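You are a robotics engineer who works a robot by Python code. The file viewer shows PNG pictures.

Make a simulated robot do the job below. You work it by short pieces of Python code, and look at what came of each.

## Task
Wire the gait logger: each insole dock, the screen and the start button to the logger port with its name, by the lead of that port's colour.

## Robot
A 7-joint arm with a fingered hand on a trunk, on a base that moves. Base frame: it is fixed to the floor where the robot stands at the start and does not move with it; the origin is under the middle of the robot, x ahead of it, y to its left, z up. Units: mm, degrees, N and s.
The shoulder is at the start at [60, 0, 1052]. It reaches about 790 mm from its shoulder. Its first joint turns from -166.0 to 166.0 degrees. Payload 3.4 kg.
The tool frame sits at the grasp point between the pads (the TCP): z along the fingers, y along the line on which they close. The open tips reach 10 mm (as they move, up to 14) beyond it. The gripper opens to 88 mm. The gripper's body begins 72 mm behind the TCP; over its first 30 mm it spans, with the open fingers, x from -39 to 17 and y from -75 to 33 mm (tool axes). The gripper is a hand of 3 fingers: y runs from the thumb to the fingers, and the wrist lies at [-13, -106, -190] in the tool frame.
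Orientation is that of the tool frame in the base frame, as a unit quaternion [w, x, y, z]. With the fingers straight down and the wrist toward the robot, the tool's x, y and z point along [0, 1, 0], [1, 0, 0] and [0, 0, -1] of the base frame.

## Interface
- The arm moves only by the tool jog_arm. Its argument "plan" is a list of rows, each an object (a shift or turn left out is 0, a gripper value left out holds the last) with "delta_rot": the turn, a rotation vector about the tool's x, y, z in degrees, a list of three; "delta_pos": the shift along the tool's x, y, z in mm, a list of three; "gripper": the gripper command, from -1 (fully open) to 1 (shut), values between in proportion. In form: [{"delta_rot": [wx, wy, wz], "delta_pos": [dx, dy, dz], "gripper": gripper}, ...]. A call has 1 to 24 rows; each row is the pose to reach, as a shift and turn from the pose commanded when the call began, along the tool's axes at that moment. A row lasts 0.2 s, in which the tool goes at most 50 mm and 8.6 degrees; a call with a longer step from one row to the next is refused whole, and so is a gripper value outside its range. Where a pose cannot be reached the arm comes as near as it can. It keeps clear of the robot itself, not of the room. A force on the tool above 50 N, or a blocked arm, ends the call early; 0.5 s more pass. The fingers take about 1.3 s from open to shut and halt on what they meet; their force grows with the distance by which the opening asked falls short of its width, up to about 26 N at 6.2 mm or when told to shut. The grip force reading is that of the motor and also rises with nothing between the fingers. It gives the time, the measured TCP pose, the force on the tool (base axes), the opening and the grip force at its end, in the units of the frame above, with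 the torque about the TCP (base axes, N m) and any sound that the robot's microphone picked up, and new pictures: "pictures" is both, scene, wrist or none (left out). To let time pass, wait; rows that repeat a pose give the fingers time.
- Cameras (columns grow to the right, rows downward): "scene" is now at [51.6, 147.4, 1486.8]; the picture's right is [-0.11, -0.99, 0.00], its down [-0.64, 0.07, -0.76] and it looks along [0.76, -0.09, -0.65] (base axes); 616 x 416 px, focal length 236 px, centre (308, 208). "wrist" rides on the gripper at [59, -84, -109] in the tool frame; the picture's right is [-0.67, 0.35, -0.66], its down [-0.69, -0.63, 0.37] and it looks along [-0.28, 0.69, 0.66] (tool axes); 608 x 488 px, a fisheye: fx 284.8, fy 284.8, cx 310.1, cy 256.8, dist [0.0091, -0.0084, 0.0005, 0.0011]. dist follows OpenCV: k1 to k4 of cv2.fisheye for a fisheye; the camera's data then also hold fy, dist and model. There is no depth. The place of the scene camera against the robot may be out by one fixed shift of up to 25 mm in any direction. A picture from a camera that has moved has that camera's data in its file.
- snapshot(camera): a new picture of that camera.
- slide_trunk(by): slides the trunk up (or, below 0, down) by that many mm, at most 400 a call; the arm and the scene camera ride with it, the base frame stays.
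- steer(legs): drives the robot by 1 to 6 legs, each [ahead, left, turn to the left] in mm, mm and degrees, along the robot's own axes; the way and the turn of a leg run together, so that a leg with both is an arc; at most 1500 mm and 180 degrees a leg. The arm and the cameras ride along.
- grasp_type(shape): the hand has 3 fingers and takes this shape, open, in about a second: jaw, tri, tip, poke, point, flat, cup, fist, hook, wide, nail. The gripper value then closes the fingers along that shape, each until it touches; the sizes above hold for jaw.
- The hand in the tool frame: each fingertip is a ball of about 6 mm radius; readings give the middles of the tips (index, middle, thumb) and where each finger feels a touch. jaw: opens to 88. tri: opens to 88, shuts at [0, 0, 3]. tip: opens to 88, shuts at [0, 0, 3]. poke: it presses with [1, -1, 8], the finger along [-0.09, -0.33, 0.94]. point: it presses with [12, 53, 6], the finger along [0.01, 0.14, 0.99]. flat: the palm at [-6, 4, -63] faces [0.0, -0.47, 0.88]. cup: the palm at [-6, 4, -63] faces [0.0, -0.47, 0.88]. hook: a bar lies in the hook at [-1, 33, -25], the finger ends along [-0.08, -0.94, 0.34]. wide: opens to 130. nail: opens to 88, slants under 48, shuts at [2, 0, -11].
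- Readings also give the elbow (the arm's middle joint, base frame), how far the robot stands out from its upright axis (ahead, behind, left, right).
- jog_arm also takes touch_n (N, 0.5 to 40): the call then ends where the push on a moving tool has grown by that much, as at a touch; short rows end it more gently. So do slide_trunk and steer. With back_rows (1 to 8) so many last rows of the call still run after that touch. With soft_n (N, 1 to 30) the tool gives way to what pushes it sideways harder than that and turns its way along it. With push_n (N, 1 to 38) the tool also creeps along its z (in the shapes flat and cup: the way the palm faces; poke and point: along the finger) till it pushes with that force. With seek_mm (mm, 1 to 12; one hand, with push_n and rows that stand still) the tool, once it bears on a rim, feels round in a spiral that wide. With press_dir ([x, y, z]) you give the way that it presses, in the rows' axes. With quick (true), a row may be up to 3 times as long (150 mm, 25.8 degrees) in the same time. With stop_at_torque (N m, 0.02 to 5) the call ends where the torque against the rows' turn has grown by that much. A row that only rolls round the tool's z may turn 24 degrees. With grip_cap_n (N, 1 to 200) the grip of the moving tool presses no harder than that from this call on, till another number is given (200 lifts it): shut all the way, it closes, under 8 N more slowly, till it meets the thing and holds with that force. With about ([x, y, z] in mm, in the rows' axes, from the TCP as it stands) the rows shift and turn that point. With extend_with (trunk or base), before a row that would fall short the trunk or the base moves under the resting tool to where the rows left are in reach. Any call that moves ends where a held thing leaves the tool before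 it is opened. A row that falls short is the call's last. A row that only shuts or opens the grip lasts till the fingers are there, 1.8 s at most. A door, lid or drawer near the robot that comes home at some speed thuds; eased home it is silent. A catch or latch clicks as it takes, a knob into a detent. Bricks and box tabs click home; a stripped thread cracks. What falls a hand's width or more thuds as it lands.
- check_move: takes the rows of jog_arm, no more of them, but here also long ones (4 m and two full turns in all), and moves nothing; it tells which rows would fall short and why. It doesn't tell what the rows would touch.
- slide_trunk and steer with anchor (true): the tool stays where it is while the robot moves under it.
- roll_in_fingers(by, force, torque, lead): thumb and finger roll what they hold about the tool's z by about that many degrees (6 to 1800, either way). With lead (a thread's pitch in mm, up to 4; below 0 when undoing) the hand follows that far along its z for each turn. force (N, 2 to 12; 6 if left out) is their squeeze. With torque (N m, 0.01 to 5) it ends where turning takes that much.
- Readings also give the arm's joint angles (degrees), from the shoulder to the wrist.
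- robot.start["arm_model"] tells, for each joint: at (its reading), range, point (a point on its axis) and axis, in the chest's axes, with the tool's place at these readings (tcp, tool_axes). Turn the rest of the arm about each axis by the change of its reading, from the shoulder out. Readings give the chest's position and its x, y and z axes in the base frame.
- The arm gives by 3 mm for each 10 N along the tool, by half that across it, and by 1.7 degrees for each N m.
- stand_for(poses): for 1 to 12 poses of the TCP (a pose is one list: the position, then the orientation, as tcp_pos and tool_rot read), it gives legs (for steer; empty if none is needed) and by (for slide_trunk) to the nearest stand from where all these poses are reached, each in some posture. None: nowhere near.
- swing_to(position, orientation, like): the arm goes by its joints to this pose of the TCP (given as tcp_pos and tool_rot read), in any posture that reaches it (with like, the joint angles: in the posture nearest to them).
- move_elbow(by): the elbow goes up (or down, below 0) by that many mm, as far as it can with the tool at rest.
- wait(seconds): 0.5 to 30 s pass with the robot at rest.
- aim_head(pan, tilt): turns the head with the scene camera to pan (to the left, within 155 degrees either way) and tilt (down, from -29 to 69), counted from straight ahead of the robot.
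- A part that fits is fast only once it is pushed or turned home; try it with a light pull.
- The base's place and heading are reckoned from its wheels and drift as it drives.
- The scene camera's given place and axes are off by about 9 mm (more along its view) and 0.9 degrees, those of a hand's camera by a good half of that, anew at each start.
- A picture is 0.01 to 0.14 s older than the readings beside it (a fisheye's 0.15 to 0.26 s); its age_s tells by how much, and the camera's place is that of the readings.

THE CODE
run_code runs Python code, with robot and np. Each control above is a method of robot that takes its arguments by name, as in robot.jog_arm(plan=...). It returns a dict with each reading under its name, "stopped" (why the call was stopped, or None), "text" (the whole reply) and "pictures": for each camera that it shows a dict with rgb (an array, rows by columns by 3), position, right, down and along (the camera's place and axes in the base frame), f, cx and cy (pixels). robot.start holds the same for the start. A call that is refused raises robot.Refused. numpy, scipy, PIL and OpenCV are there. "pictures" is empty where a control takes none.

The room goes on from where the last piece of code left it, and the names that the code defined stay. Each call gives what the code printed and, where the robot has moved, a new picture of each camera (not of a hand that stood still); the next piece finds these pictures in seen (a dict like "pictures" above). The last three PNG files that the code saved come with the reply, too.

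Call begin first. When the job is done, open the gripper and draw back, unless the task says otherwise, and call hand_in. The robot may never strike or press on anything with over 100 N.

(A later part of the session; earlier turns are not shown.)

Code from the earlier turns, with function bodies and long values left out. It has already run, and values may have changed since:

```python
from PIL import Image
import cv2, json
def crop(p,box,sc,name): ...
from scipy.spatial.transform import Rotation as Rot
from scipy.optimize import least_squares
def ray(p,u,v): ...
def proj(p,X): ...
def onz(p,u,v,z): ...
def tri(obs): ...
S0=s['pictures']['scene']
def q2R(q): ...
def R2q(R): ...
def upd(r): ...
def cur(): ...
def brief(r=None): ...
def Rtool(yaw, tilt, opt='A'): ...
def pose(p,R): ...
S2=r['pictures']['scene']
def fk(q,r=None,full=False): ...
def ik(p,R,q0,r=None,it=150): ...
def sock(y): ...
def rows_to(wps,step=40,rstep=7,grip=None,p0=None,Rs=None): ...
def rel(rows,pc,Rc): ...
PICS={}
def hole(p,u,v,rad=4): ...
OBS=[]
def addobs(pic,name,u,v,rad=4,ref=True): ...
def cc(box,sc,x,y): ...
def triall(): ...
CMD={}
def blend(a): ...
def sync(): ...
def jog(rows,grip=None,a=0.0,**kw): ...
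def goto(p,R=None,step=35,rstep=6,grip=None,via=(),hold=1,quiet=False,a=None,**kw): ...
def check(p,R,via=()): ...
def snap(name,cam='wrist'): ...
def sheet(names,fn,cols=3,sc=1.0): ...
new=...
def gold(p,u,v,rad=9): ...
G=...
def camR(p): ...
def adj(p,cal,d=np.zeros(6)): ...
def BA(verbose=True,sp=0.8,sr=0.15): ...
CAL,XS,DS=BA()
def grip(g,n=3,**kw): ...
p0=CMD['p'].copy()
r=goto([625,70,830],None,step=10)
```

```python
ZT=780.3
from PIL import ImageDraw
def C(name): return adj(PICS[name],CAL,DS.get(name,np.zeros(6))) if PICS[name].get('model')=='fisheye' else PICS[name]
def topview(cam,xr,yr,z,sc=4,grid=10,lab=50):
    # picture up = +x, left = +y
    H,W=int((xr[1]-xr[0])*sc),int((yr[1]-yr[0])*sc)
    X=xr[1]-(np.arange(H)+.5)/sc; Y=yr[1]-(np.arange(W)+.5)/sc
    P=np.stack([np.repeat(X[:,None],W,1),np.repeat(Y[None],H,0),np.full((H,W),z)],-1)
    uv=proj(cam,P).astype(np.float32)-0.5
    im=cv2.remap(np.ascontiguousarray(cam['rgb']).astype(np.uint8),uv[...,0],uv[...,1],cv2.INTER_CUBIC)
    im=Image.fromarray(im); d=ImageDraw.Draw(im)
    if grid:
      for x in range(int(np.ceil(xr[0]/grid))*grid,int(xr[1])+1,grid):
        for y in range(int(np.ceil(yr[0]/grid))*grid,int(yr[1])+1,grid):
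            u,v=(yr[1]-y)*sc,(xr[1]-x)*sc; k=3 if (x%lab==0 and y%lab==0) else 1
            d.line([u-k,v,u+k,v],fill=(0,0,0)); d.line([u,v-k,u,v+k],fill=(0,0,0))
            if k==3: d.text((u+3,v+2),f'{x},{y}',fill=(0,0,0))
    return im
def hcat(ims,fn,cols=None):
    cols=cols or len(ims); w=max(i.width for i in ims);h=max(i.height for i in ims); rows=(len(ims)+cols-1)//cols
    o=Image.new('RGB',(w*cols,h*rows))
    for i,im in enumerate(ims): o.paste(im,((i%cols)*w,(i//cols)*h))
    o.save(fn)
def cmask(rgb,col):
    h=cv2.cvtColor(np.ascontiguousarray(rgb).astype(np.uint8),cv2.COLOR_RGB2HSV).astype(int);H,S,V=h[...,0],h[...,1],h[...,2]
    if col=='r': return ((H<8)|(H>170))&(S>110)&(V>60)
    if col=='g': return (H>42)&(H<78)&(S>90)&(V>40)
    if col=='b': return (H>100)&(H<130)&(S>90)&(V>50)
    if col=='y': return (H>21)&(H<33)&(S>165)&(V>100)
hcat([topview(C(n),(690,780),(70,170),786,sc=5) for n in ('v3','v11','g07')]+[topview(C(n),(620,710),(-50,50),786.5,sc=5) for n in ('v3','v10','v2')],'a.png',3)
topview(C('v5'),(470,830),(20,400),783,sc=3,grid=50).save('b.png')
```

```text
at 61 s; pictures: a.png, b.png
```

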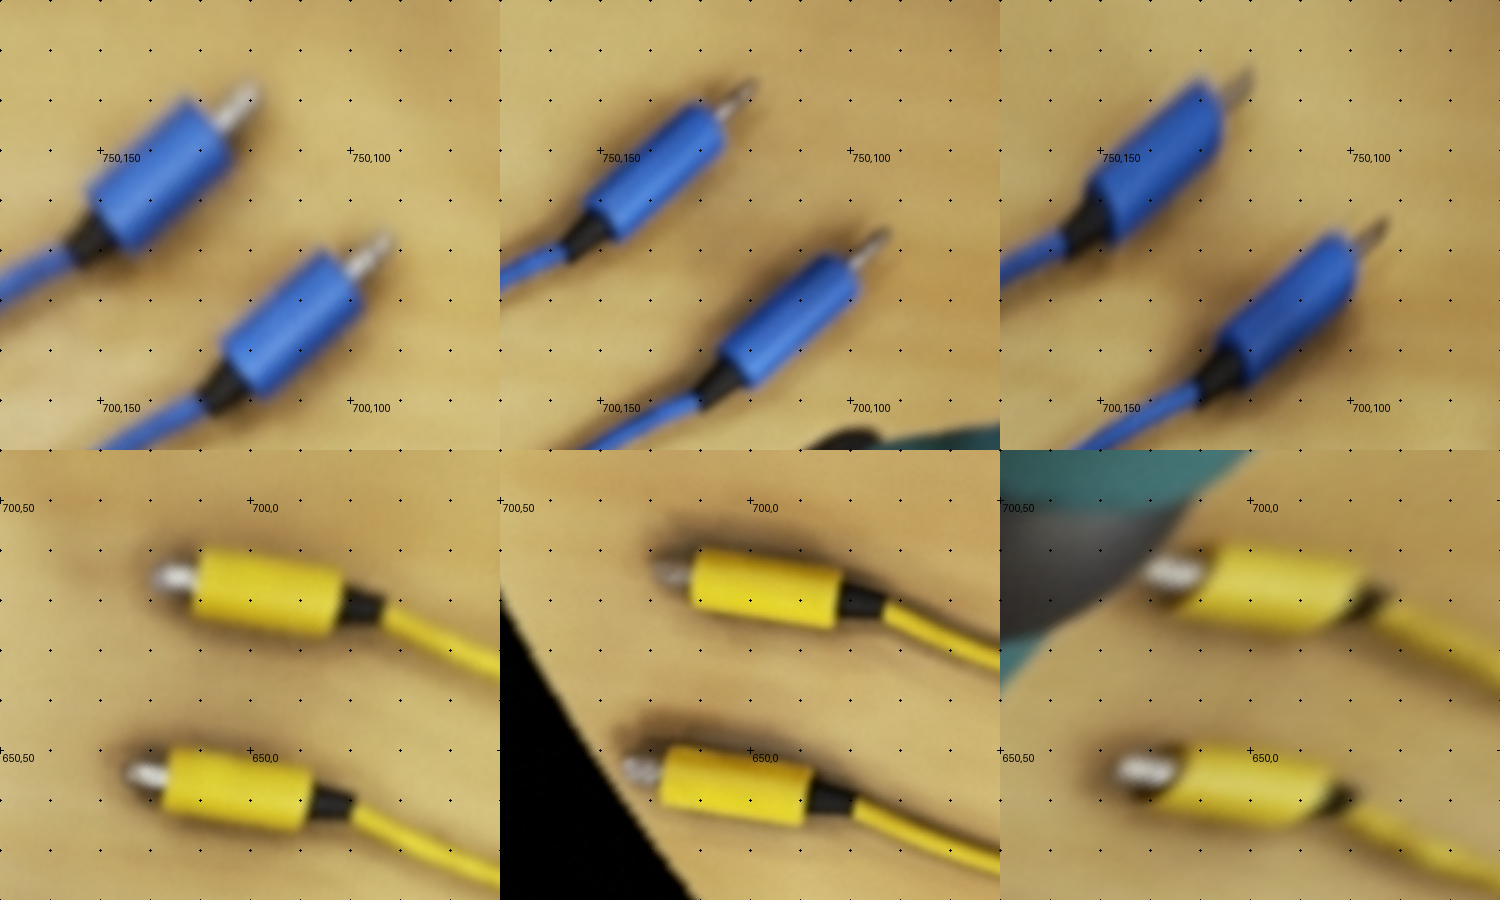

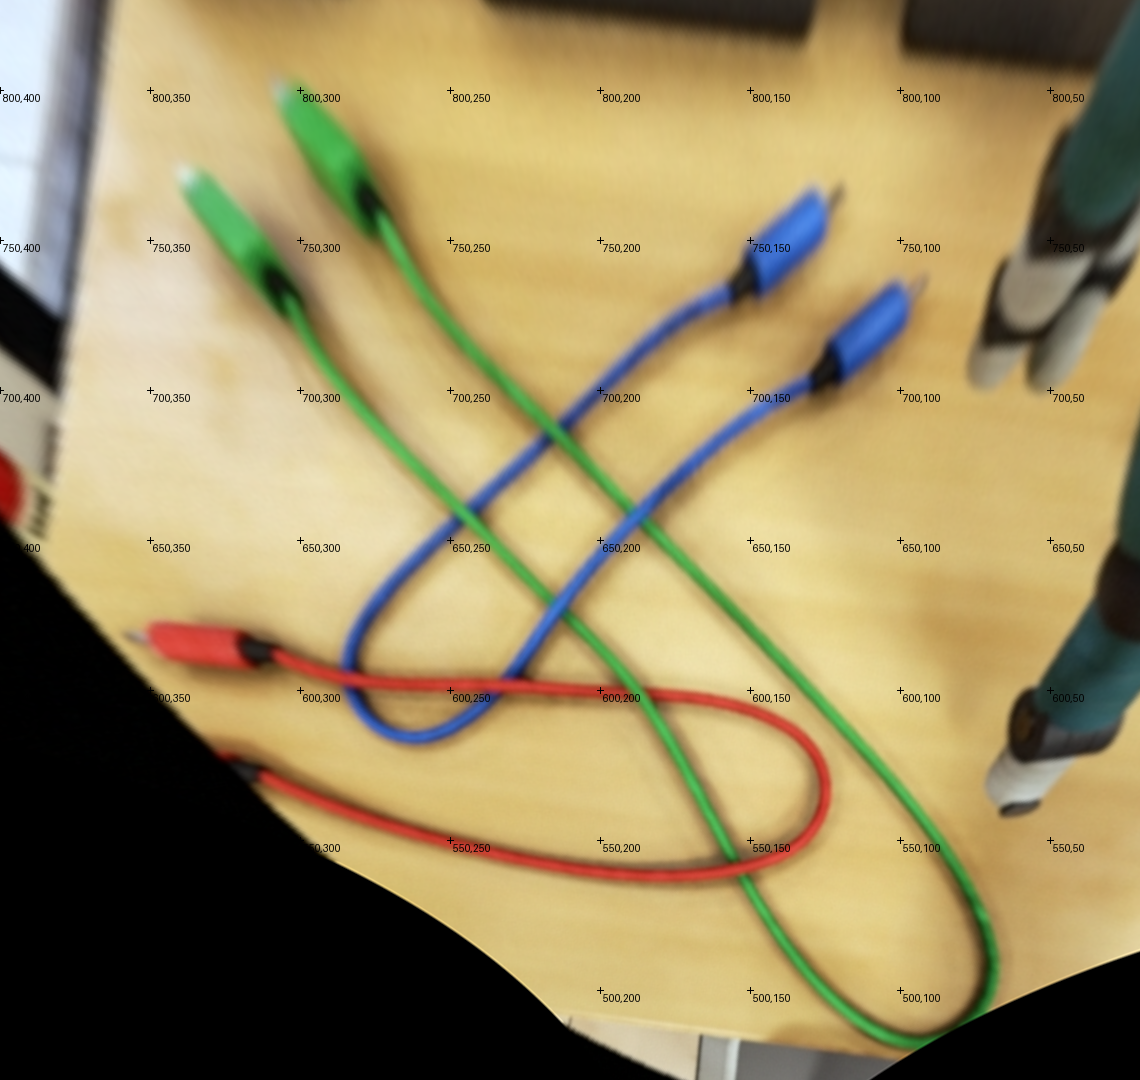

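```python
from scipy.optimize import minimize
DIM={'y':dict(L=28.5,r=6.0,pin=9.0,pr=2.75),'b':dict(L=28.5,r=5.5,pin=11.0,pr=1.75),'r':dict(L=28.5,r=5.5,pin=11.0,pr=1.75),'g':dict(L=30,w=17,h=12,pin=9)}
def bodypts(col,c,Rp):
    D=DIM[col]
    if 'w' in D:
        P=np.array([[a*D['L']/2,b*D['w']/2,e*D['h']/2] for a in(-1,1) for b in(-1,1) for e in(-1,1)])
    else:
        t=np.linspace(0,2*np.pi,24,endpoint=False)
        P=np.concatenate([np.stack([np.full(24,a*D['L']/2),D['r']*np.cos(t),D['r']*np.sin(t)],1) for a in(-1,1)])
    return c+P@Rp.T
def Rz(a): return Rot.from_euler('z',a,degrees=True).as_matrix()
def softhull(uv,xx,yy,soft=0.6):
    from scipy.spatial import ConvexHull
    E=ConvexHull(uv).equations
    d=(E[:,0,None,None]*xx+E[:,1,None,None]*yy+E[:,2,None,None]).max(0)
    return 1/(1+np.exp(np.clip(d/soft,-30,30)))
def plugz(col): return ZT+(DIM[col].get('r') or DIM[col]['h']/2)
def fitplug(name,col,x,y,hd,show=None,sc=6,half=32):
    cam=C(name); z=plugz(col)
    u,v=proj(cam,[x,y,z]); n=70
    x0,y0=max(0,int(u)-n),max(0,int(v)-n); x1,y1=min(608,int(u)+n),min(488,int(v)+n)
    m=cmask(cam['rgb'],col)[y0:y1,x0:x1].astype(float); yy,xx=np.mgrid[y0:y1,x0:x1]+.5
    def cost(a,soft):
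        S=softhull(proj(cam,bodypts(col,np.array([a[0],a[1],z]),Rz(a[2]))),xx,yy,soft); return ((S-m)**2).sum()
    a=np.array([x,y,hd],float)
    for soft in (3,0.7):
        a=minimize(cost,a,args=(soft,),method='Nelder-Mead',options=dict(initial_simplex=a+np.vstack([np.zeros(3),np.diag([3,3,8])]),xatol=.05,fatol=.05)).x
    im=topview(cam,(round(a[0])-half,round(a[0])+half),(round(a[1])-half,round(a[1])+half),z,sc=sc); d=ImageDraw.Draw(im)
    def px(P): return ((round(a[1])+half-P[1])*sc,(round(a[0])+half-P[0])*sc)
    D=DIM[col]; w=D.get('r') or D['w']/2; c=np.array([a[0],a[1],z]); R=Rz(a[2])
    d.line([px(c+R@[i*D['L']/2,j*w,0]) for i,j in[(-1,-1),(1,-1),(1,1),(-1,1),(-1,-1)]],fill=(255,255,255))
    d.line([px(c+R@[-25,0,0]),px(c+R@[D['L']/2+D['pin'],0,0])],fill=(255,0,255))
    if show: im.save(show)
    return a,im
TILT=11
def gpose(a,tilt=TILT,dz=0,back=0.5):
    R=Rtool(a[2],tilt); t=np.radians(tilt)
    z=ZT+6.4+9*np.sin(t)+3.2*np.cos(t)+dz
    return np.array([a[0],a[1],z])-Rz(a[2])@[back,0,0],R
a0,im0=fitplug('v3','y',681.8,-3.3,81); print(a0)
pp,RR=gpose(a0,dz=35)
check(pp,RR); r=goto(pp,RR,grip=0.38); snap('hy1')
a1,im1=fitplug('hy1','y',*a0); print(a1)
hcat([im0,im1],'a.png')
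# counter front edge and screen top
print('counter',tri([(S0,217,131),(S2,154,113)]))
```

```text
[681.41  -3.75  80.43]
every row is in reach
fingertips at the last pose, as now bent (base frame): [[693.0, 0.0, 824.0], [692.0, -14.0, 821.0], [668.0, -1.0, 823.0]]
t 62.1 tcp [682.3, -4.2, 825.4] q [-0.063, 0.76, 0.643, 0.072] F [0.4, 0.8, -0.4] T [0.0, 0.02, 0.0] w 25.2 ff 0.1 stop None
   err [ 1.   0.  -1.2] [0.  0.2 0.1] J [130.9, -35.3, 129.7, 131.4, -55.1, -29.9, 81.9] elb [416.0, 88.0, 1250.8]
[682.19  -0.75  77.72]
counter (array([ 845.76,  362.55, 1171.29]), [0.9, 0.9])
at 63 s; pictures: scene, wrist, a.png
```

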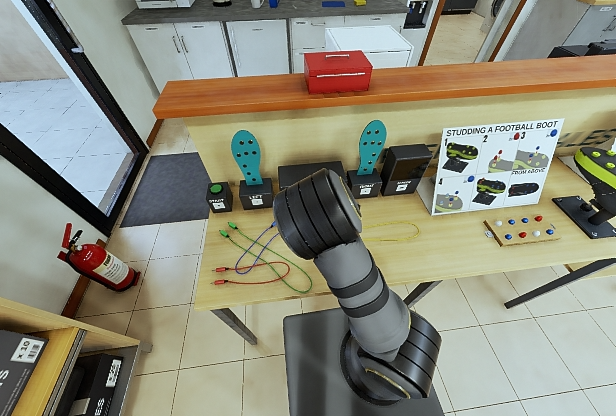

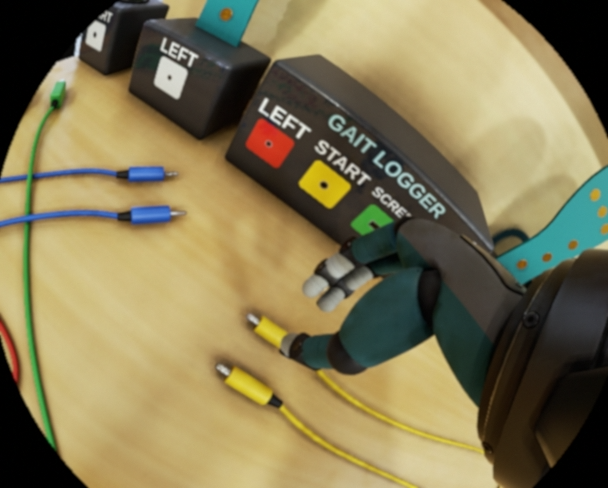

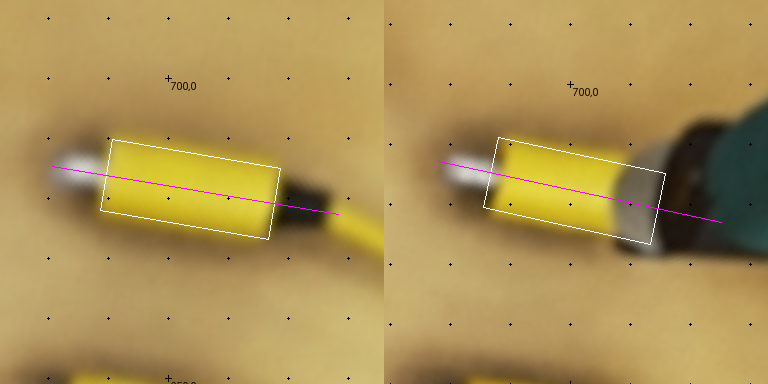

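```python
def touchinfo(r):
    return [l for l in r['text'].split('\n') if l.startswith(('touch','sound','heard','fingertips'))]
def down_grasp(a,tilt=TILT,back=0.5,g0=None,cap=200):
    pp,RR=gpose(a,tilt,back=back)
    goto(pp+[0,0,12],RR,step=12,quiet=True,grip=g0)
    goto(pp+[0,0,2.5],RR,step=4,quiet=True,touch_n=5)
    for dz in np.arange(1.5,-3.6,-1.0):
        r=jog([(pp+[0,0,dz],RR)]*3)
        fz=r['mean force'][2]
        if fz>1.0: break
    print('down to',dz,'F',r['mean force'],touchinfo(r),r['tcp_pos'])
    up=max(fz,0)/3.7+0.1
    r=jog([(pp+[0,0,dz+up],RR)]*2)
    print('F',r.get('mean force'),touchinfo(r))
    return r
a0[:2]+=[0.4,0.2]
r=down_grasp(a0); snap('pre')
r=grip(1.0,3); brief(); print(touchinfo(r)); snap('shut')
r=goto(CMD['p']+[0,0,30],None,step=8); print(touchinfo(r)); snap('held')
def zoomtip(name,sc=6,box=(240,250,370,380)):
    im=Image.fromarray(PICS[name]['rgb']).crop(box); return im.resize((im.width*sc,im.height*sc),Image.BICUBIC)
hcat([zoomtip(n,4) for n in('pre','shut','held')],'a.png')
```

```text
down to 0.5 F [-0.02, 0.29, 1.37] ['fingertips: [[4.6, 18.9, 2.9], [-8.9, 19.4, 2.9], [0.6, -19.9, 3.0]]', 'touch: [-, [-13.2, 16.1, 10.2], -]'] [680.9, -4.2, 792.6]
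F None ['fingertips: [[4.6, 18.9, 2.9], [-8.9, 19.4, 2.9], [0.6, -19.9, 3.0]]', 'touch: [-, [-12.9, 17.9, 9.5], -]']
t 69.6 tcp [681.8, -3.9, 794.9] q [-0.061, 0.76, 0.643, 0.074] F [0.2, 0.5, 10.9] T [0.01, 0.02, 0.03] w 4.9 ff 5.1 stop None
['fingertips: [[4.4, 5.8, 2.8], [-9.5, 7.5, 2.6], [1.6, -6.9, 2.4]]', 'touch: [[3.9, 2.1, 5.6], [-9.2, 5.2, 5.5], [0.3, -5.3, 5.3]]']
t 71.2 tcp [681.4, -3.1, 804.8] q [-0.062, 0.76, 0.643, 0.073] F [-0.7, -0.1, 0.1] T [-0.01, -0.02, -0.02] w 0.0 ff 12.2 stop stopped in row 4: the held thing left the tool; the commanded pose is now the measured one
   err [ -0.3   0.9 -17.7] [-0.  0.  0.] J [128.8, -42.8, 128.6, 130.8, -49.5, -34.9, 81.7] elb [428.9, 107.8, 1226.7]
['fingertips: [[4.6, 4.4, 4.2], [-8.4, 4.6, 2.7], [0.0, -5.2, 2.5]]']
at 72 s; pictures: scene, wrist, a.png
```

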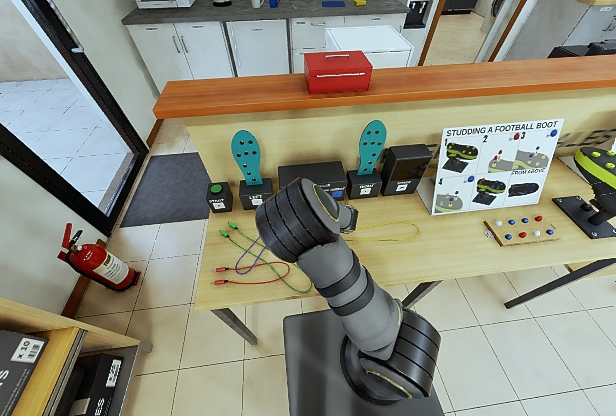

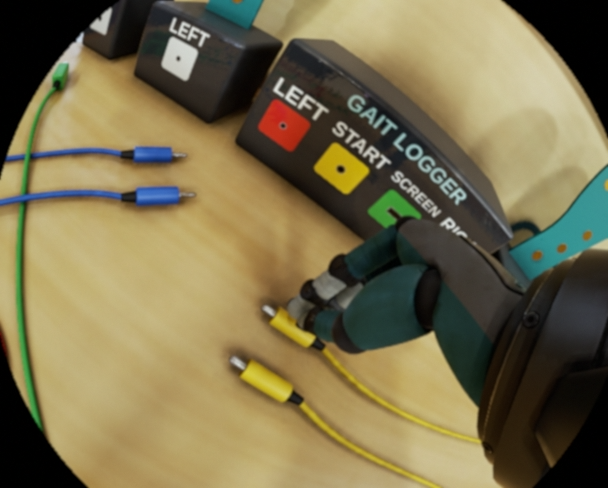

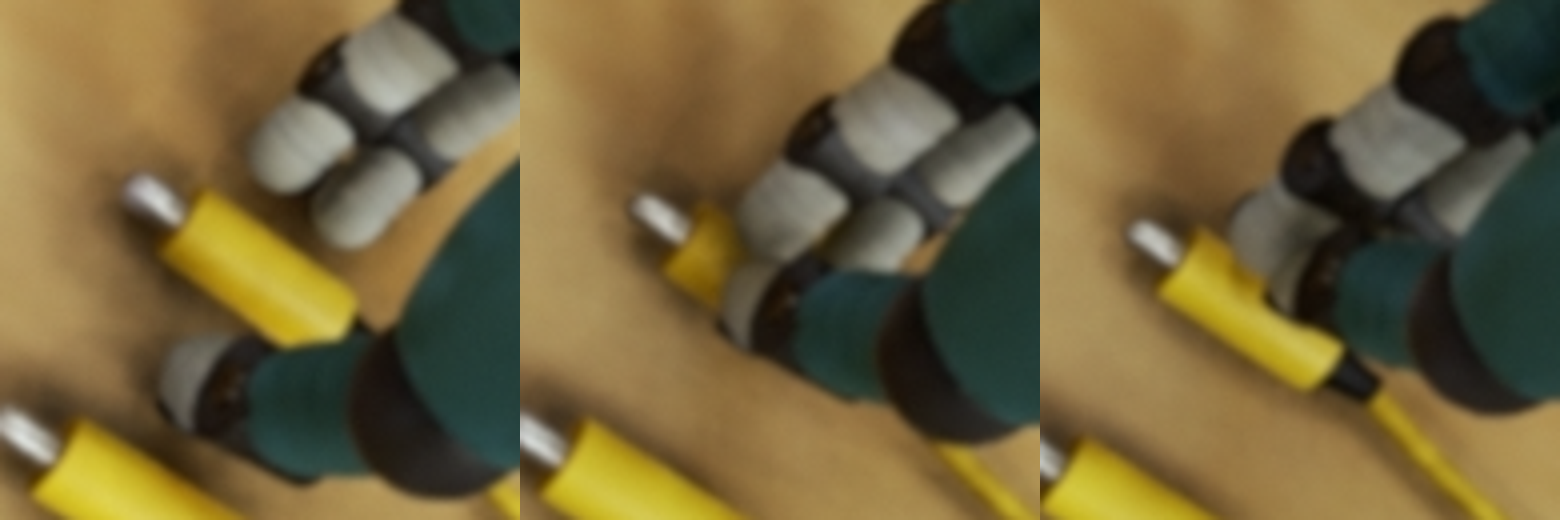

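```python
r=goto(CMD['p']+[0,0,50],None,step=15,quiet=True)
ims=[]
for shp in ('tip','nail'):
    r=upd(robot.grasp_type(shape=shp)); print(shp,r['gripper_width'],r['fingertips'])
    for g in (0.0,0.3,0.5,0.73,0.9):
        r=grip(g,3); print('  ',g,r['gripper_width'],r['fingertips'])
        if g in (0.5,0.73):
            snap(f'{shp}{g}'); ims.append(zoomtip(f'{shp}{g}',3,(250,200,450,400)))
hcat(ims,'a.png',2)
brief()
```

```text
tip 77.5 [[1.8, 44.1, 4.1], [-6.7, -5.9, -36.4], [-0.9, -43.2, 3.5]]
   0.0 42.0 [[-0.5, 27.5, 2.7], [-7.1, -3.2, -39.9], [0.0, -27.7, 2.8]]
   0.3 31.0 [[0.0, 21.0, 2.9], [-7.1, -3.2, -39.9], [0.4, -20.6, 2.7]]
   0.5 20.4 [[-0.6, 17.1, 3.5], [-7.1, -3.2, -39.9], [-0.1, -16.9, 2.1]]
   0.73 11.2 [[-0.3, 11.2, 2.5], [-6.9, -2.5, -38.9], [0.7, -11.4, 1.8]]
   0.9 5.2 [[0.8, 7.8, 4.2], [-8.3, -2.9, -39.8], [-0.2, -10.0, 1.9]]
nail 81.0 [[0.2, 47.4, 1.6], [-8.3, -2.9, -39.8], [0.2, -48.5, 1.7]]
   0.0 43.3 [[0.5, 28.3, -11.7], [-7.9, -2.9, -39.6], [0.7, -29.8, -11.0]]
   0.3 31.0 [[1.4, 20.2, -11.5], [-7.9, -2.9, -39.6], [1.4, -21.9, -11.5]]
   0.5 22.3 [[2.0, 16.5, -10.9], [-7.9, -2.9, -39.6], [1.9, -16.6, -11.9]]
   0.73 10.9 [[1.4, 12.5, -9.6], [-6.8, -3.3, -38.8], [2.4, -12.6, -12.0]]
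   0.9 4.5 [[3.7, 8.1, -10.0], [-6.7, -2.7, -40.1], [1.5, -9.3, -12.0]]
t 91.2 tcp [680.9, -4.0, 854.8] q [-0.062, 0.76, 0.643, 0.073] F [-0.1, 0.5, 0.7] T [-0.01, 0.0, -0.02] w 4.5 ff 0.1 stop None
at 91 s; pictures: scene, wrist, a.png
```

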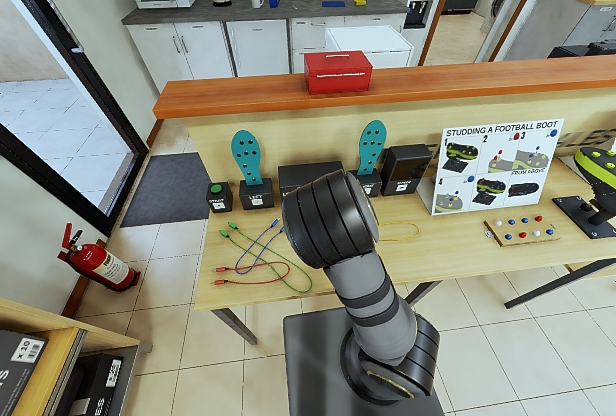

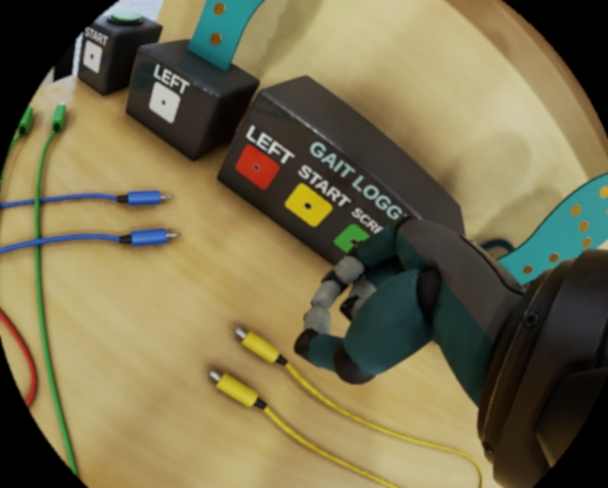

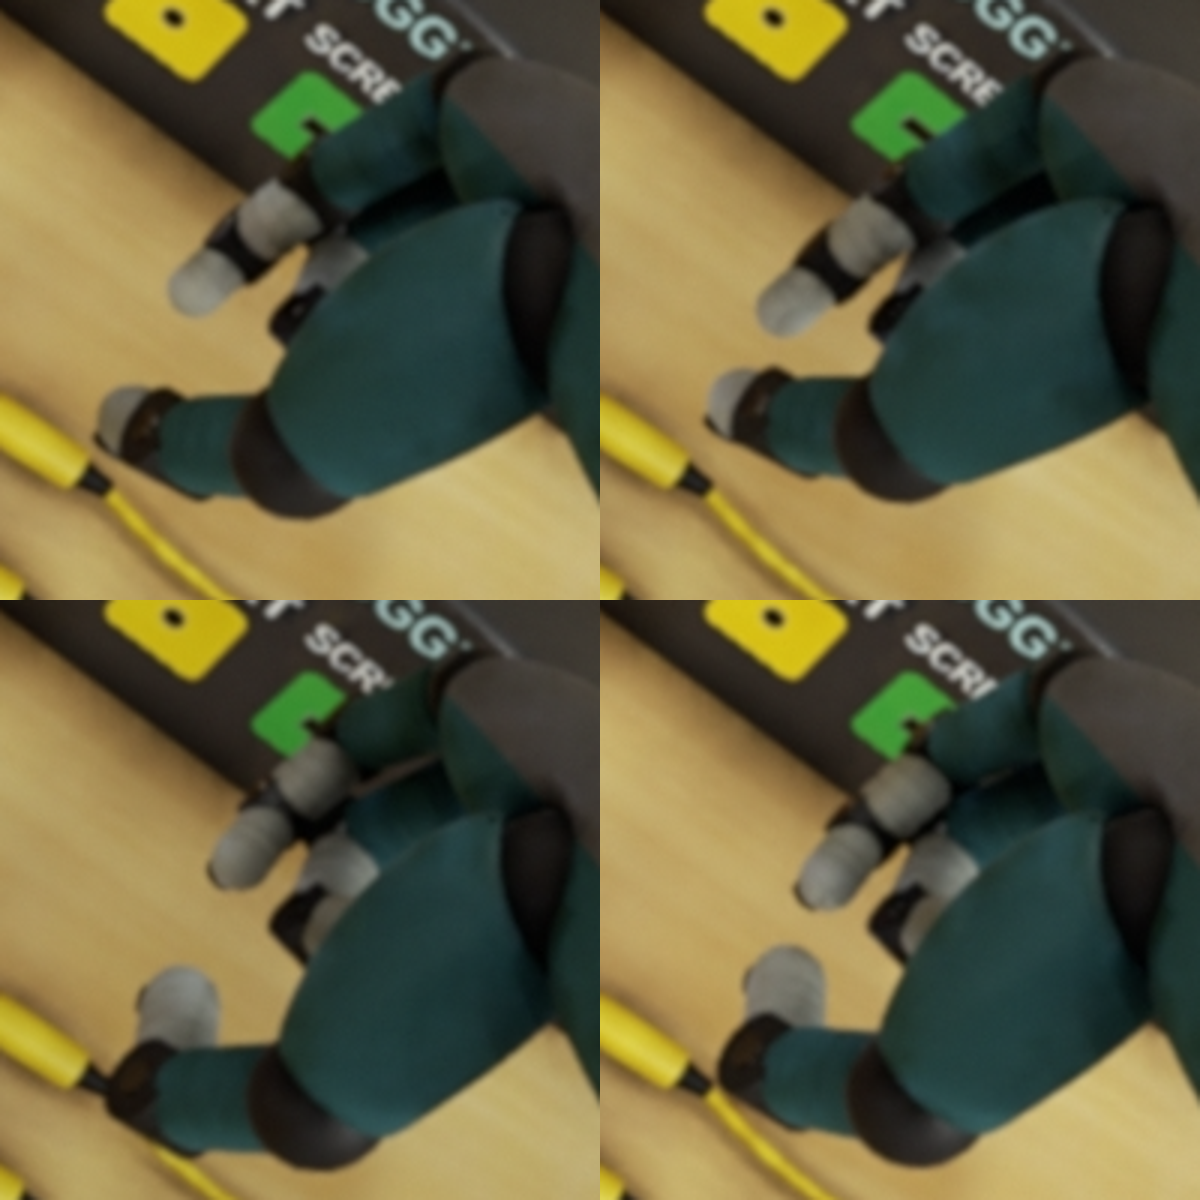

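```python
a1,im1=fitplug('nail0.73','y',*a0); print(a1)
TILT=14
NP=np.array([2.0,0,-11.0])   # middle between nail tips, tool frame
def npose(a,h,tilt=TILT,back=1.0):
    R=Rtool(a[2],tilt)
    return np.array([a[0],a[1],ZT+h])-Rz(a[2])@[back,0,0]-R@NP,R
def nail_down(a,tilt=TILT,back=1.0,g0=0.47):
    pp,RR=npose(a,30,tilt,back); goto(pp,RR,grip=g0,quiet=True,step=20)
    grip(g0,1)
    pp,RR=npose(a,12,tilt,back); r=goto(pp,RR,step=6,quiet=True,touch_n=5)
    if r['stopped']: print('early touch',r['text']); return r
    for h in np.arange(10.5,2,-1.0):
        pp,RR=npose(a,h,tilt,back); r=jog([(pp,RR)]*3)
        if r['mean force'][2]>1.5: break
    print('down to h',h,'F',r['mean force'],touchinfo(r),r['tcp_pos'],r['gripper_width'])
    return r
r=nail_down(a1); snap('pre')
hcat([im1,zoomtip('pre',4,(250,250,400,400))],'a.png')
```

```text
[680.9   -2.89  81.66]
down to h 10.5 F [0.89, 0.22, 5.88] ['fingertips: [[2.8, 18.3, -10.0], [-6.7, -2.7, -40.1], [2.6, -18.8, -11.9]]', 'touch: [-, -, [-2.3, -39.4, -10.4]]'] [681.6, -4.2, 782.9] 23.7
at 95 s; pictures: scene, wrist, a.png
```

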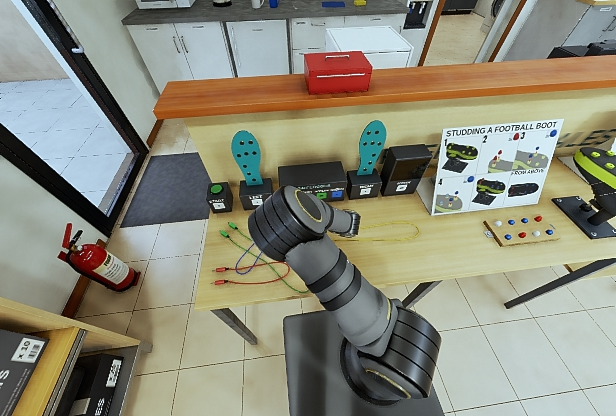

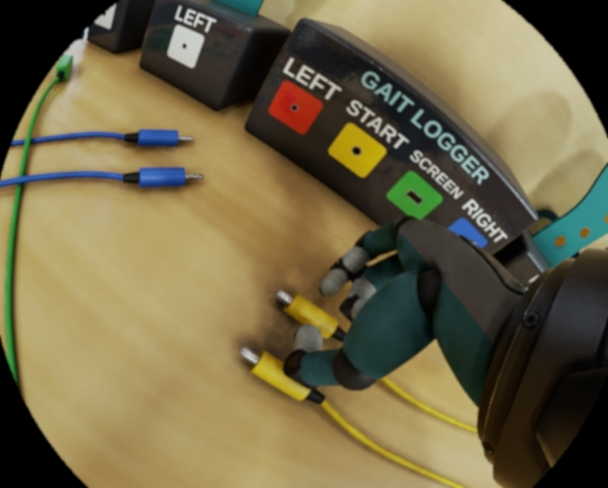

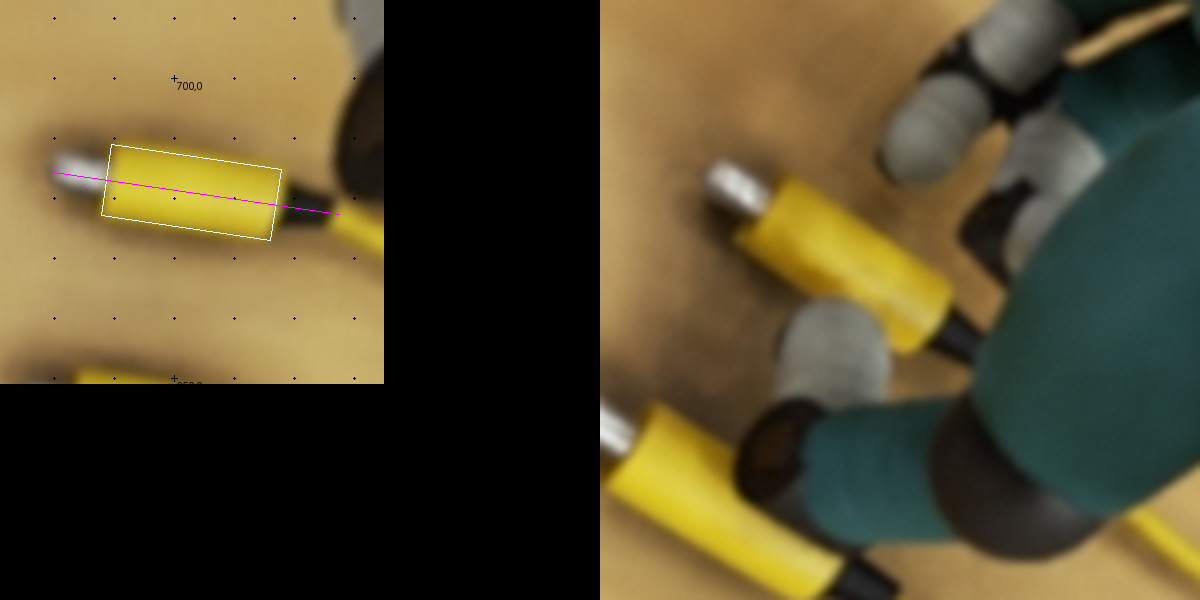

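```python
r=goto(CMD['p']+[0,0,60],None,step=10,quiet=True)
snap('m1')
ab2,im=fitplug('m1','b',717,112,-45); ab1,im2=fitplug('m1','b',745,138,-45)
print(ab2,ab1, fitplug('v11','b',717,112,-45)[0], fitplug('v3','b',717,112,-45)[0])
def npose(a,h,tilt=TILT,back=1.0,opt='A'):
    R=Rtool(a[2],tilt,opt)
    return np.array([a[0],a[1],ZT+h])-Rz(a[2])@[back,0,0]-R@NP,R
pp,RR=npose(ab2,60,0,0,'B')
check(pp,RR)
r=goto(pp,RR); snap('m2')
ab2b,im3=fitplug('m2','b',*ab2); print(ab2b)
hcat([im,im2,im3],'a.png')
```

```text
[715.02 112.67 -47.65] [744.62 139.14 -47.22] [716.06 112.17 -48.59] [714.5  111.94 -48.66]
every row is in reach
fingertips at the last pose, as now bent (base frame): [[728.0, 125.0, 840.0], [718.0, 104.0, 870.0], [702.0, 100.0, 841.0]]
t 99.8 tcp [716.4, 111.5, 830.2] q [0.0, 0.405, 0.914, 0.0] F [-0.3, 0.0, 0.2] T [-0.02, 0.02, 0.02] w 23.3 ff 0.1 stop None
   err [0.  0.3 0.9] [ 0.   0.  -0.1] J [121.9, -48.8, 125.7, 112.5, -76.4, -50.0, 71.9] elb [423.4, 137.3, 1211.0]
[714.08 112.57 -48.48]
at 100 s; pictures: scene, wrist, a.png
```

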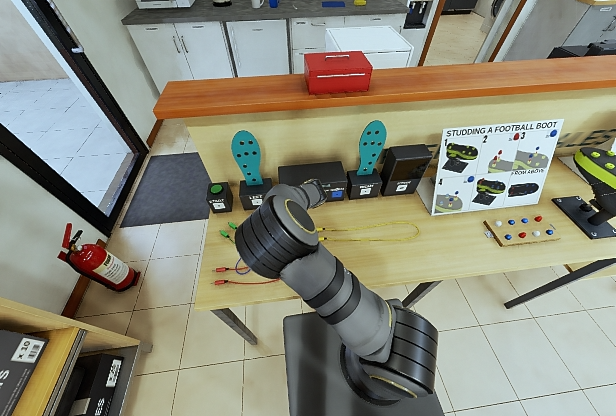

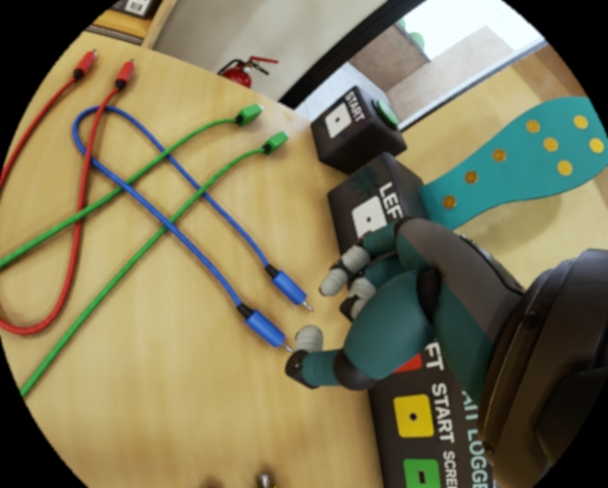

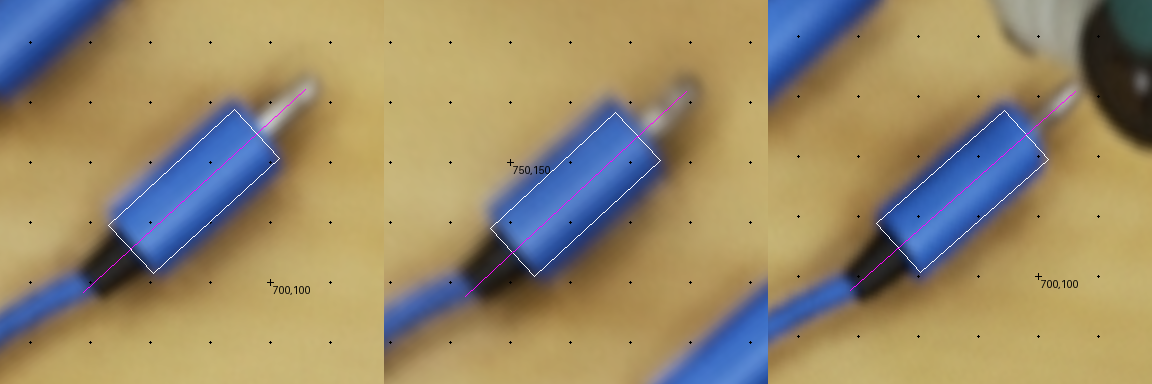

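```python
def nail_down(a,tilt=TILT,back=1.0,g0=0.5,opt='A'):
    pp,RR=npose(a,30,tilt,back,opt); goto(pp,RR,grip=g0,quiet=True,step=20)
    grip(g0,1)
    pp,RR=npose(a,13,tilt,back,opt); r=goto(pp,RR,step=6,quiet=True,touch_n=4)
    if r['stopped']: print('early touch',r['text']); return r
    for h in np.arange(11.5,2,-1.0):
        pp,RR=npose(a,h,tilt,back,opt); r=jog([(pp,RR)]*3)
        if r['mean force'][2]>1.5: break
    print('down to h',h,'F',r['mean force'],touchinfo(r),r['tcp_pos'],r['gripper_width'])
    return r
ab2=np.array([714.7,112.4,-48.3])
r=nail_down(ab2,-14,0,opt='B'); snap('pre')
hcat([zoomtip('pre',4,(250,250,400,400))],'a.png')
```

```text
down to h 5.5 F [-0.42, 0.05, 2.82] ['fingertips: [[2.2, 17.4, -11.1], [-6.7, -2.7, -40.1], [2.8, -16.8, -12.7]]', 'touch: [[-2.0, 13.2, -5.0], -, [-1.9, -16.5, -5.3]]'] [714.8, 114.1, 775.6] 22.5
at 109 s; pictures: scene, wrist, a.png
```

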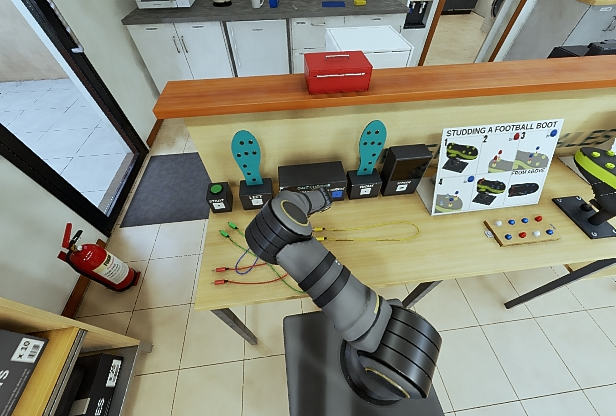

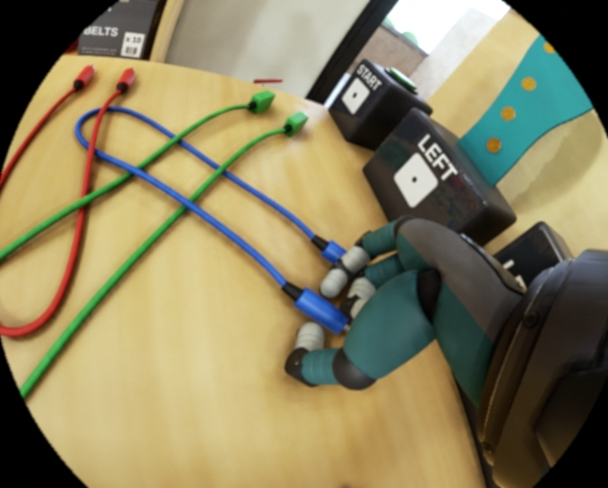

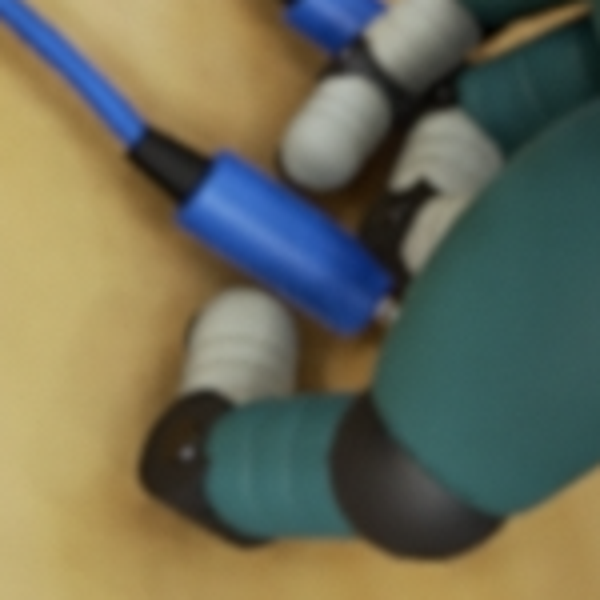

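```python
def nail_shut(cap=5,push=3):
    pd=CMD['R'].T@np.array([0,0,-1.])
    r=jog([(CMD['p'],CMD['R'])]*7,1.0,grip_cap_n=cap,push_n=push,press_dir=[float(v) for v in pd])
    brief(); print(touchinfo(r)); return r
r=nail_shut(); snap('shut')
r=goto(CMD['p']+[0,0,24],None,step=6); print(touchinfo(r)); snap('held')
ims=[zoomtip(n,4,(260,250,390,380)) for n in('shut','held')]
if not r['stopped']:
    for cap in (10,16,26):
        r=grip(1.0,4,grip_cap_n=cap); brief(); print(touchinfo(r))
        if r['stopped']: break
    snap('held2'); ims.append(zoomtip('held2',4,(260,250,390,380)))
hcat(ims,'a.png')
```

```text
t 111.0 tcp [713.2, 114.5, 775.5] q [-0.111, 0.407, 0.905, 0.052] F [0.3, -1.6, 2.7] T [0.0, -0.02, -0.01] w 7.4 ff 4.9 stop None
['fingertips: [[3.2, 6.8, -10.8], [-6.4, -3.0, -45.8], [1.7, -13.5, -12.0]]', 'touch: [[2.1, 4.5, -10.1], -, [1.5, -7.9, -8.5]]']
t 112.8 tcp [714.6, 112.9, 797.8] q [-0.112, 0.407, 0.905, 0.051] F [-0.1, 0.8, -0.2] T [0.02, 0.01, 0.0] w 7.1 ff 2.7 stop None
   err [ 1.4 -1.6 -1.7] [-0.1  0.2  0. ] J [130.1, -60.5, 127.4, 103.9, -73.9, -66.0, 79.6] elb [458.8, 137.5, 1163.5]
['fingertips: [[3.9, 8.3, -10.0], [-7.3, -2.6, -45.8], [1.7, -13.5, -12.0]]', 'touch: [[2.5, 4.9, -9.4], -, [2.2, -7.8, -10.3]]']
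t 114.3 tcp [714.9, 113.0, 798.0] q [-0.112, 0.405, 0.906, 0.051] F [-0.2, 0.6, -0.3] T [0.0, 0.0, 0.0] w 6.6 ff 4.3 stop None
['fingertips: [[3.9, 8.3, -10.0], [-7.3, -2.6, -45.8], [1.7, -13.5, -12.0]]', 'touch: [[2.7, 4.1, -9.5], -, [1.9, -7.8, -11.2]]']
t 115.2 tcp [714.9, 113.0, 798.0] q [-0.112, 0.405, 0.906, 0.051] F [0.6, -0.3, 0.2] T [0.02, -0.01, 0.01] w 5.4 ff 7.5 stop None
['fingertips: [[3.5, 6.6, -9.9], [-7.3, -2.0, -48.7], [2.0, -12.7, -11.3]]', 'touch: [[3.0, 2.9, -10.2], -, [2.4, -8.3, -9.9]]']
t 116.1 tcp [714.9, 113.0, 798.0] q [-0.112, 0.405, 0.906, 0.051] F [0.5, 0.1, 0.0] T [0.02, 0.0, 0.0] w 4.1 ff 12.0 stop None
['fingertips: [[8.6, 6.4, -10.1], [-7.3, -2.0, -48.7], [0.7, -11.0, -12.4]]', 'touch: [[5.9, 3.1, -10.5], -, [3.1, -8.2, -9.9]]']
at 117 s; pictures: scene, wrist, a.png
```

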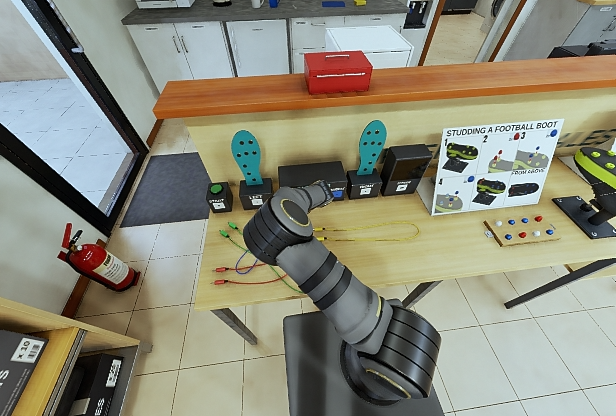

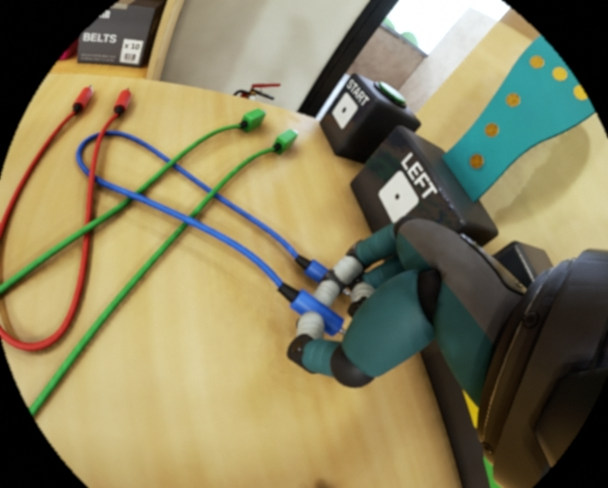

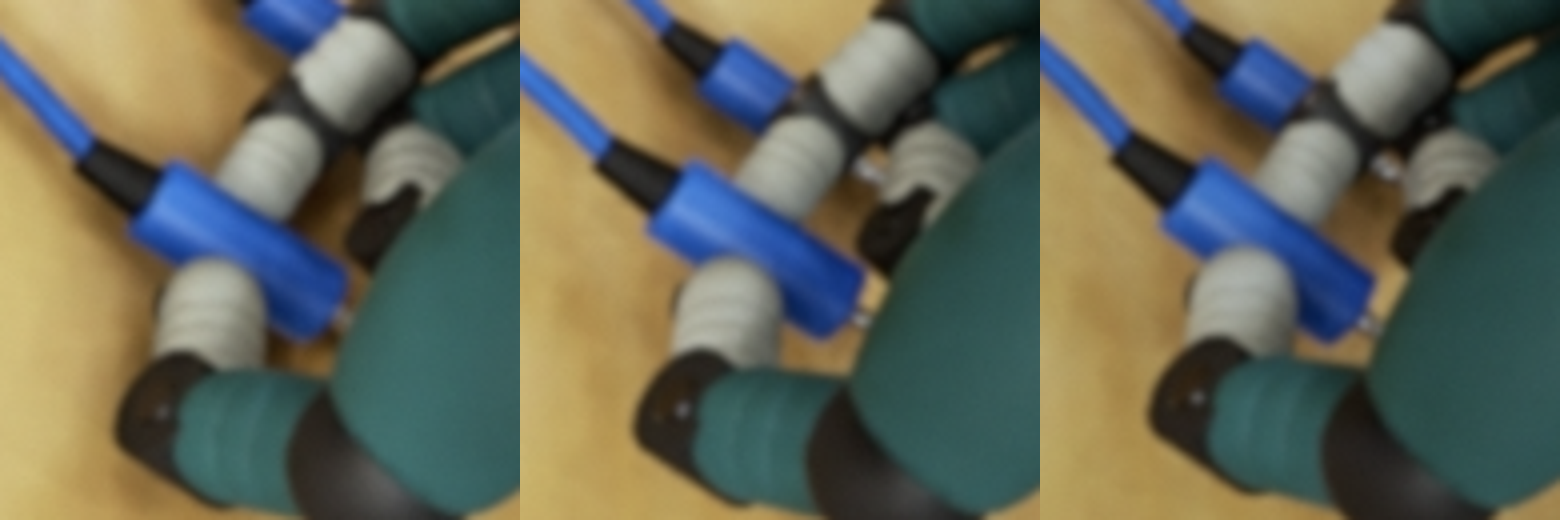

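```python
r=grip(1.0,2,grip_cap_n=12)
w1=npose([690,150,-48],70,-14,0,'B'); w2=npose([675,250,-15],70,-14,0,'B'); w3=npose([680,338,10],45,-14,0,'B')
t=check(*w3,via=[w1,w2])
if 'every row' in t:
    r=goto(*w3,via=[w1,w2],step=15,rstep=4); print(touchinfo(r)); snap('m3')
```

```text
every row is in reach
fingertips at the last pose, as now bent (base frame): [[678.0, 344.0, 823.0], [698.0, 338.0, 858.0], [681.0, 325.0, 824.0]]
t 122.7 tcp [678.4, 336.2, 811.8] q [-0.121, -0.085, 0.989, -0.012] F [0.0, -0.6, -0.4] T [0.02, 0.06, 0.04] w 4.6 ff 5.5 stop None
   err [-0.9 -1.7 -2.3] [-0.2 -0.1 -0.2] J [126.1, -77.5, 131.1, 50.6, -91.1, -84.6, 85.5] elb [465.2, 167.6, 1083.5]
['fingertips: [[2.8, 7.5, -9.4], [-7.3, -2.0, -48.7], [1.6, -12.5, -11.0]]', 'touch: [[2.4, 3.6, -8.5], -, [2.4, -7.9, -9.0]]']
at 123 s; pictures: scene, wrist
```

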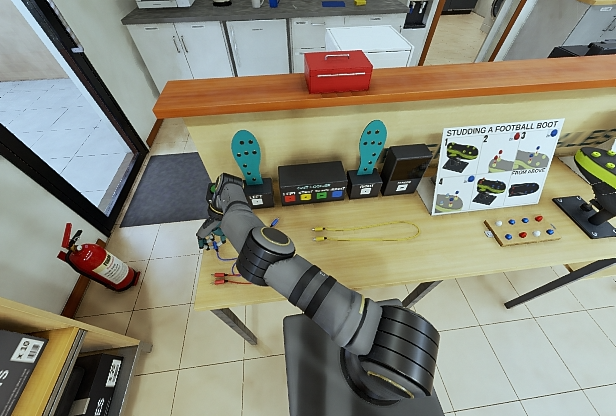

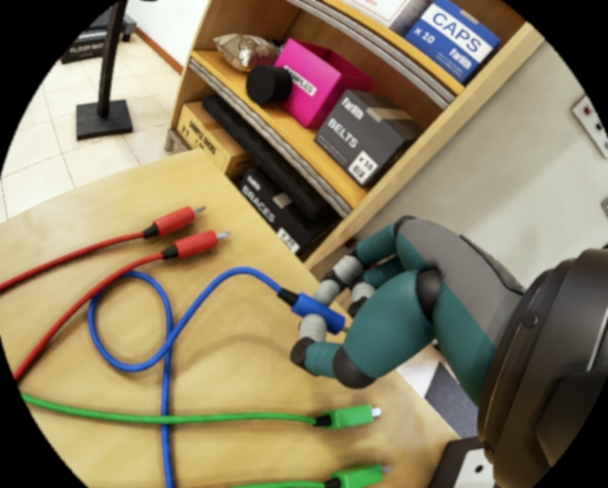

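```python
a=[672,330,10]
r=goto(*npose(a,14,-14,0,'B'),step=8,quiet=True)
r=goto(*npose(a,6.5,-14,0,'B'),step=3,touch_n=3); print(touchinfo(r))
r=grip(0.5,4); brief()
r=goto(CMD['p']+[0,0,50],None,step=8); snap('m4')
topview(C('m4'),(520,820),(130,420),784,sc=3,grid=50).save('a.png')
```

```text
t 126.9 tcp [672.7, 328.8, 775.7] q [-0.12, -0.089, 0.989, -0.013] F [-0.7, -0.9, 3.1] T [0.01, -0.01, 0.05] w 5.3 ff 11.1 stop None
   err [ 1.4 -1.1  0.1] [-0.2 -0.2  0.3] J [125.8, -80.8, 131.6, 52.1, -89.1, -82.7, 81.6] elb [463.7, 167.5, 1070.7]
['fingertips: [[2.8, 7.5, -9.4], [-7.3, -2.0, -48.7], [2.8, -11.8, -12.3]]', 'touch: [[2.8, 3.9, -9.9], -, [3.7, -8.3, -11.0]]']
t 129.2 tcp [672.6, 328.7, 774.7] q [-0.121, -0.088, 0.989, -0.013] F [0.1, -0.2, 0.0] T [0.02, -0.03, 0.01] w 20.9 ff 0.1 stop None
t 131.2 tcp [672.8, 329.0, 825.6] q [-0.121, -0.088, 0.989, -0.013] F [0.6, 0.0, -0.1] T [-0.02, -0.01, -0.03] w 21.9 ff 0.1 stop None
   err [ 1.5 -0.9 -0. ] [-0.2 -0.1  0.2] J [124.1, -73.5, 130.9, 56.6, -92.6, -85.5, 83.2] elb [456.9, 169.8, 1099.9]
at 132 s; pictures: scene, wrist, a.png
```

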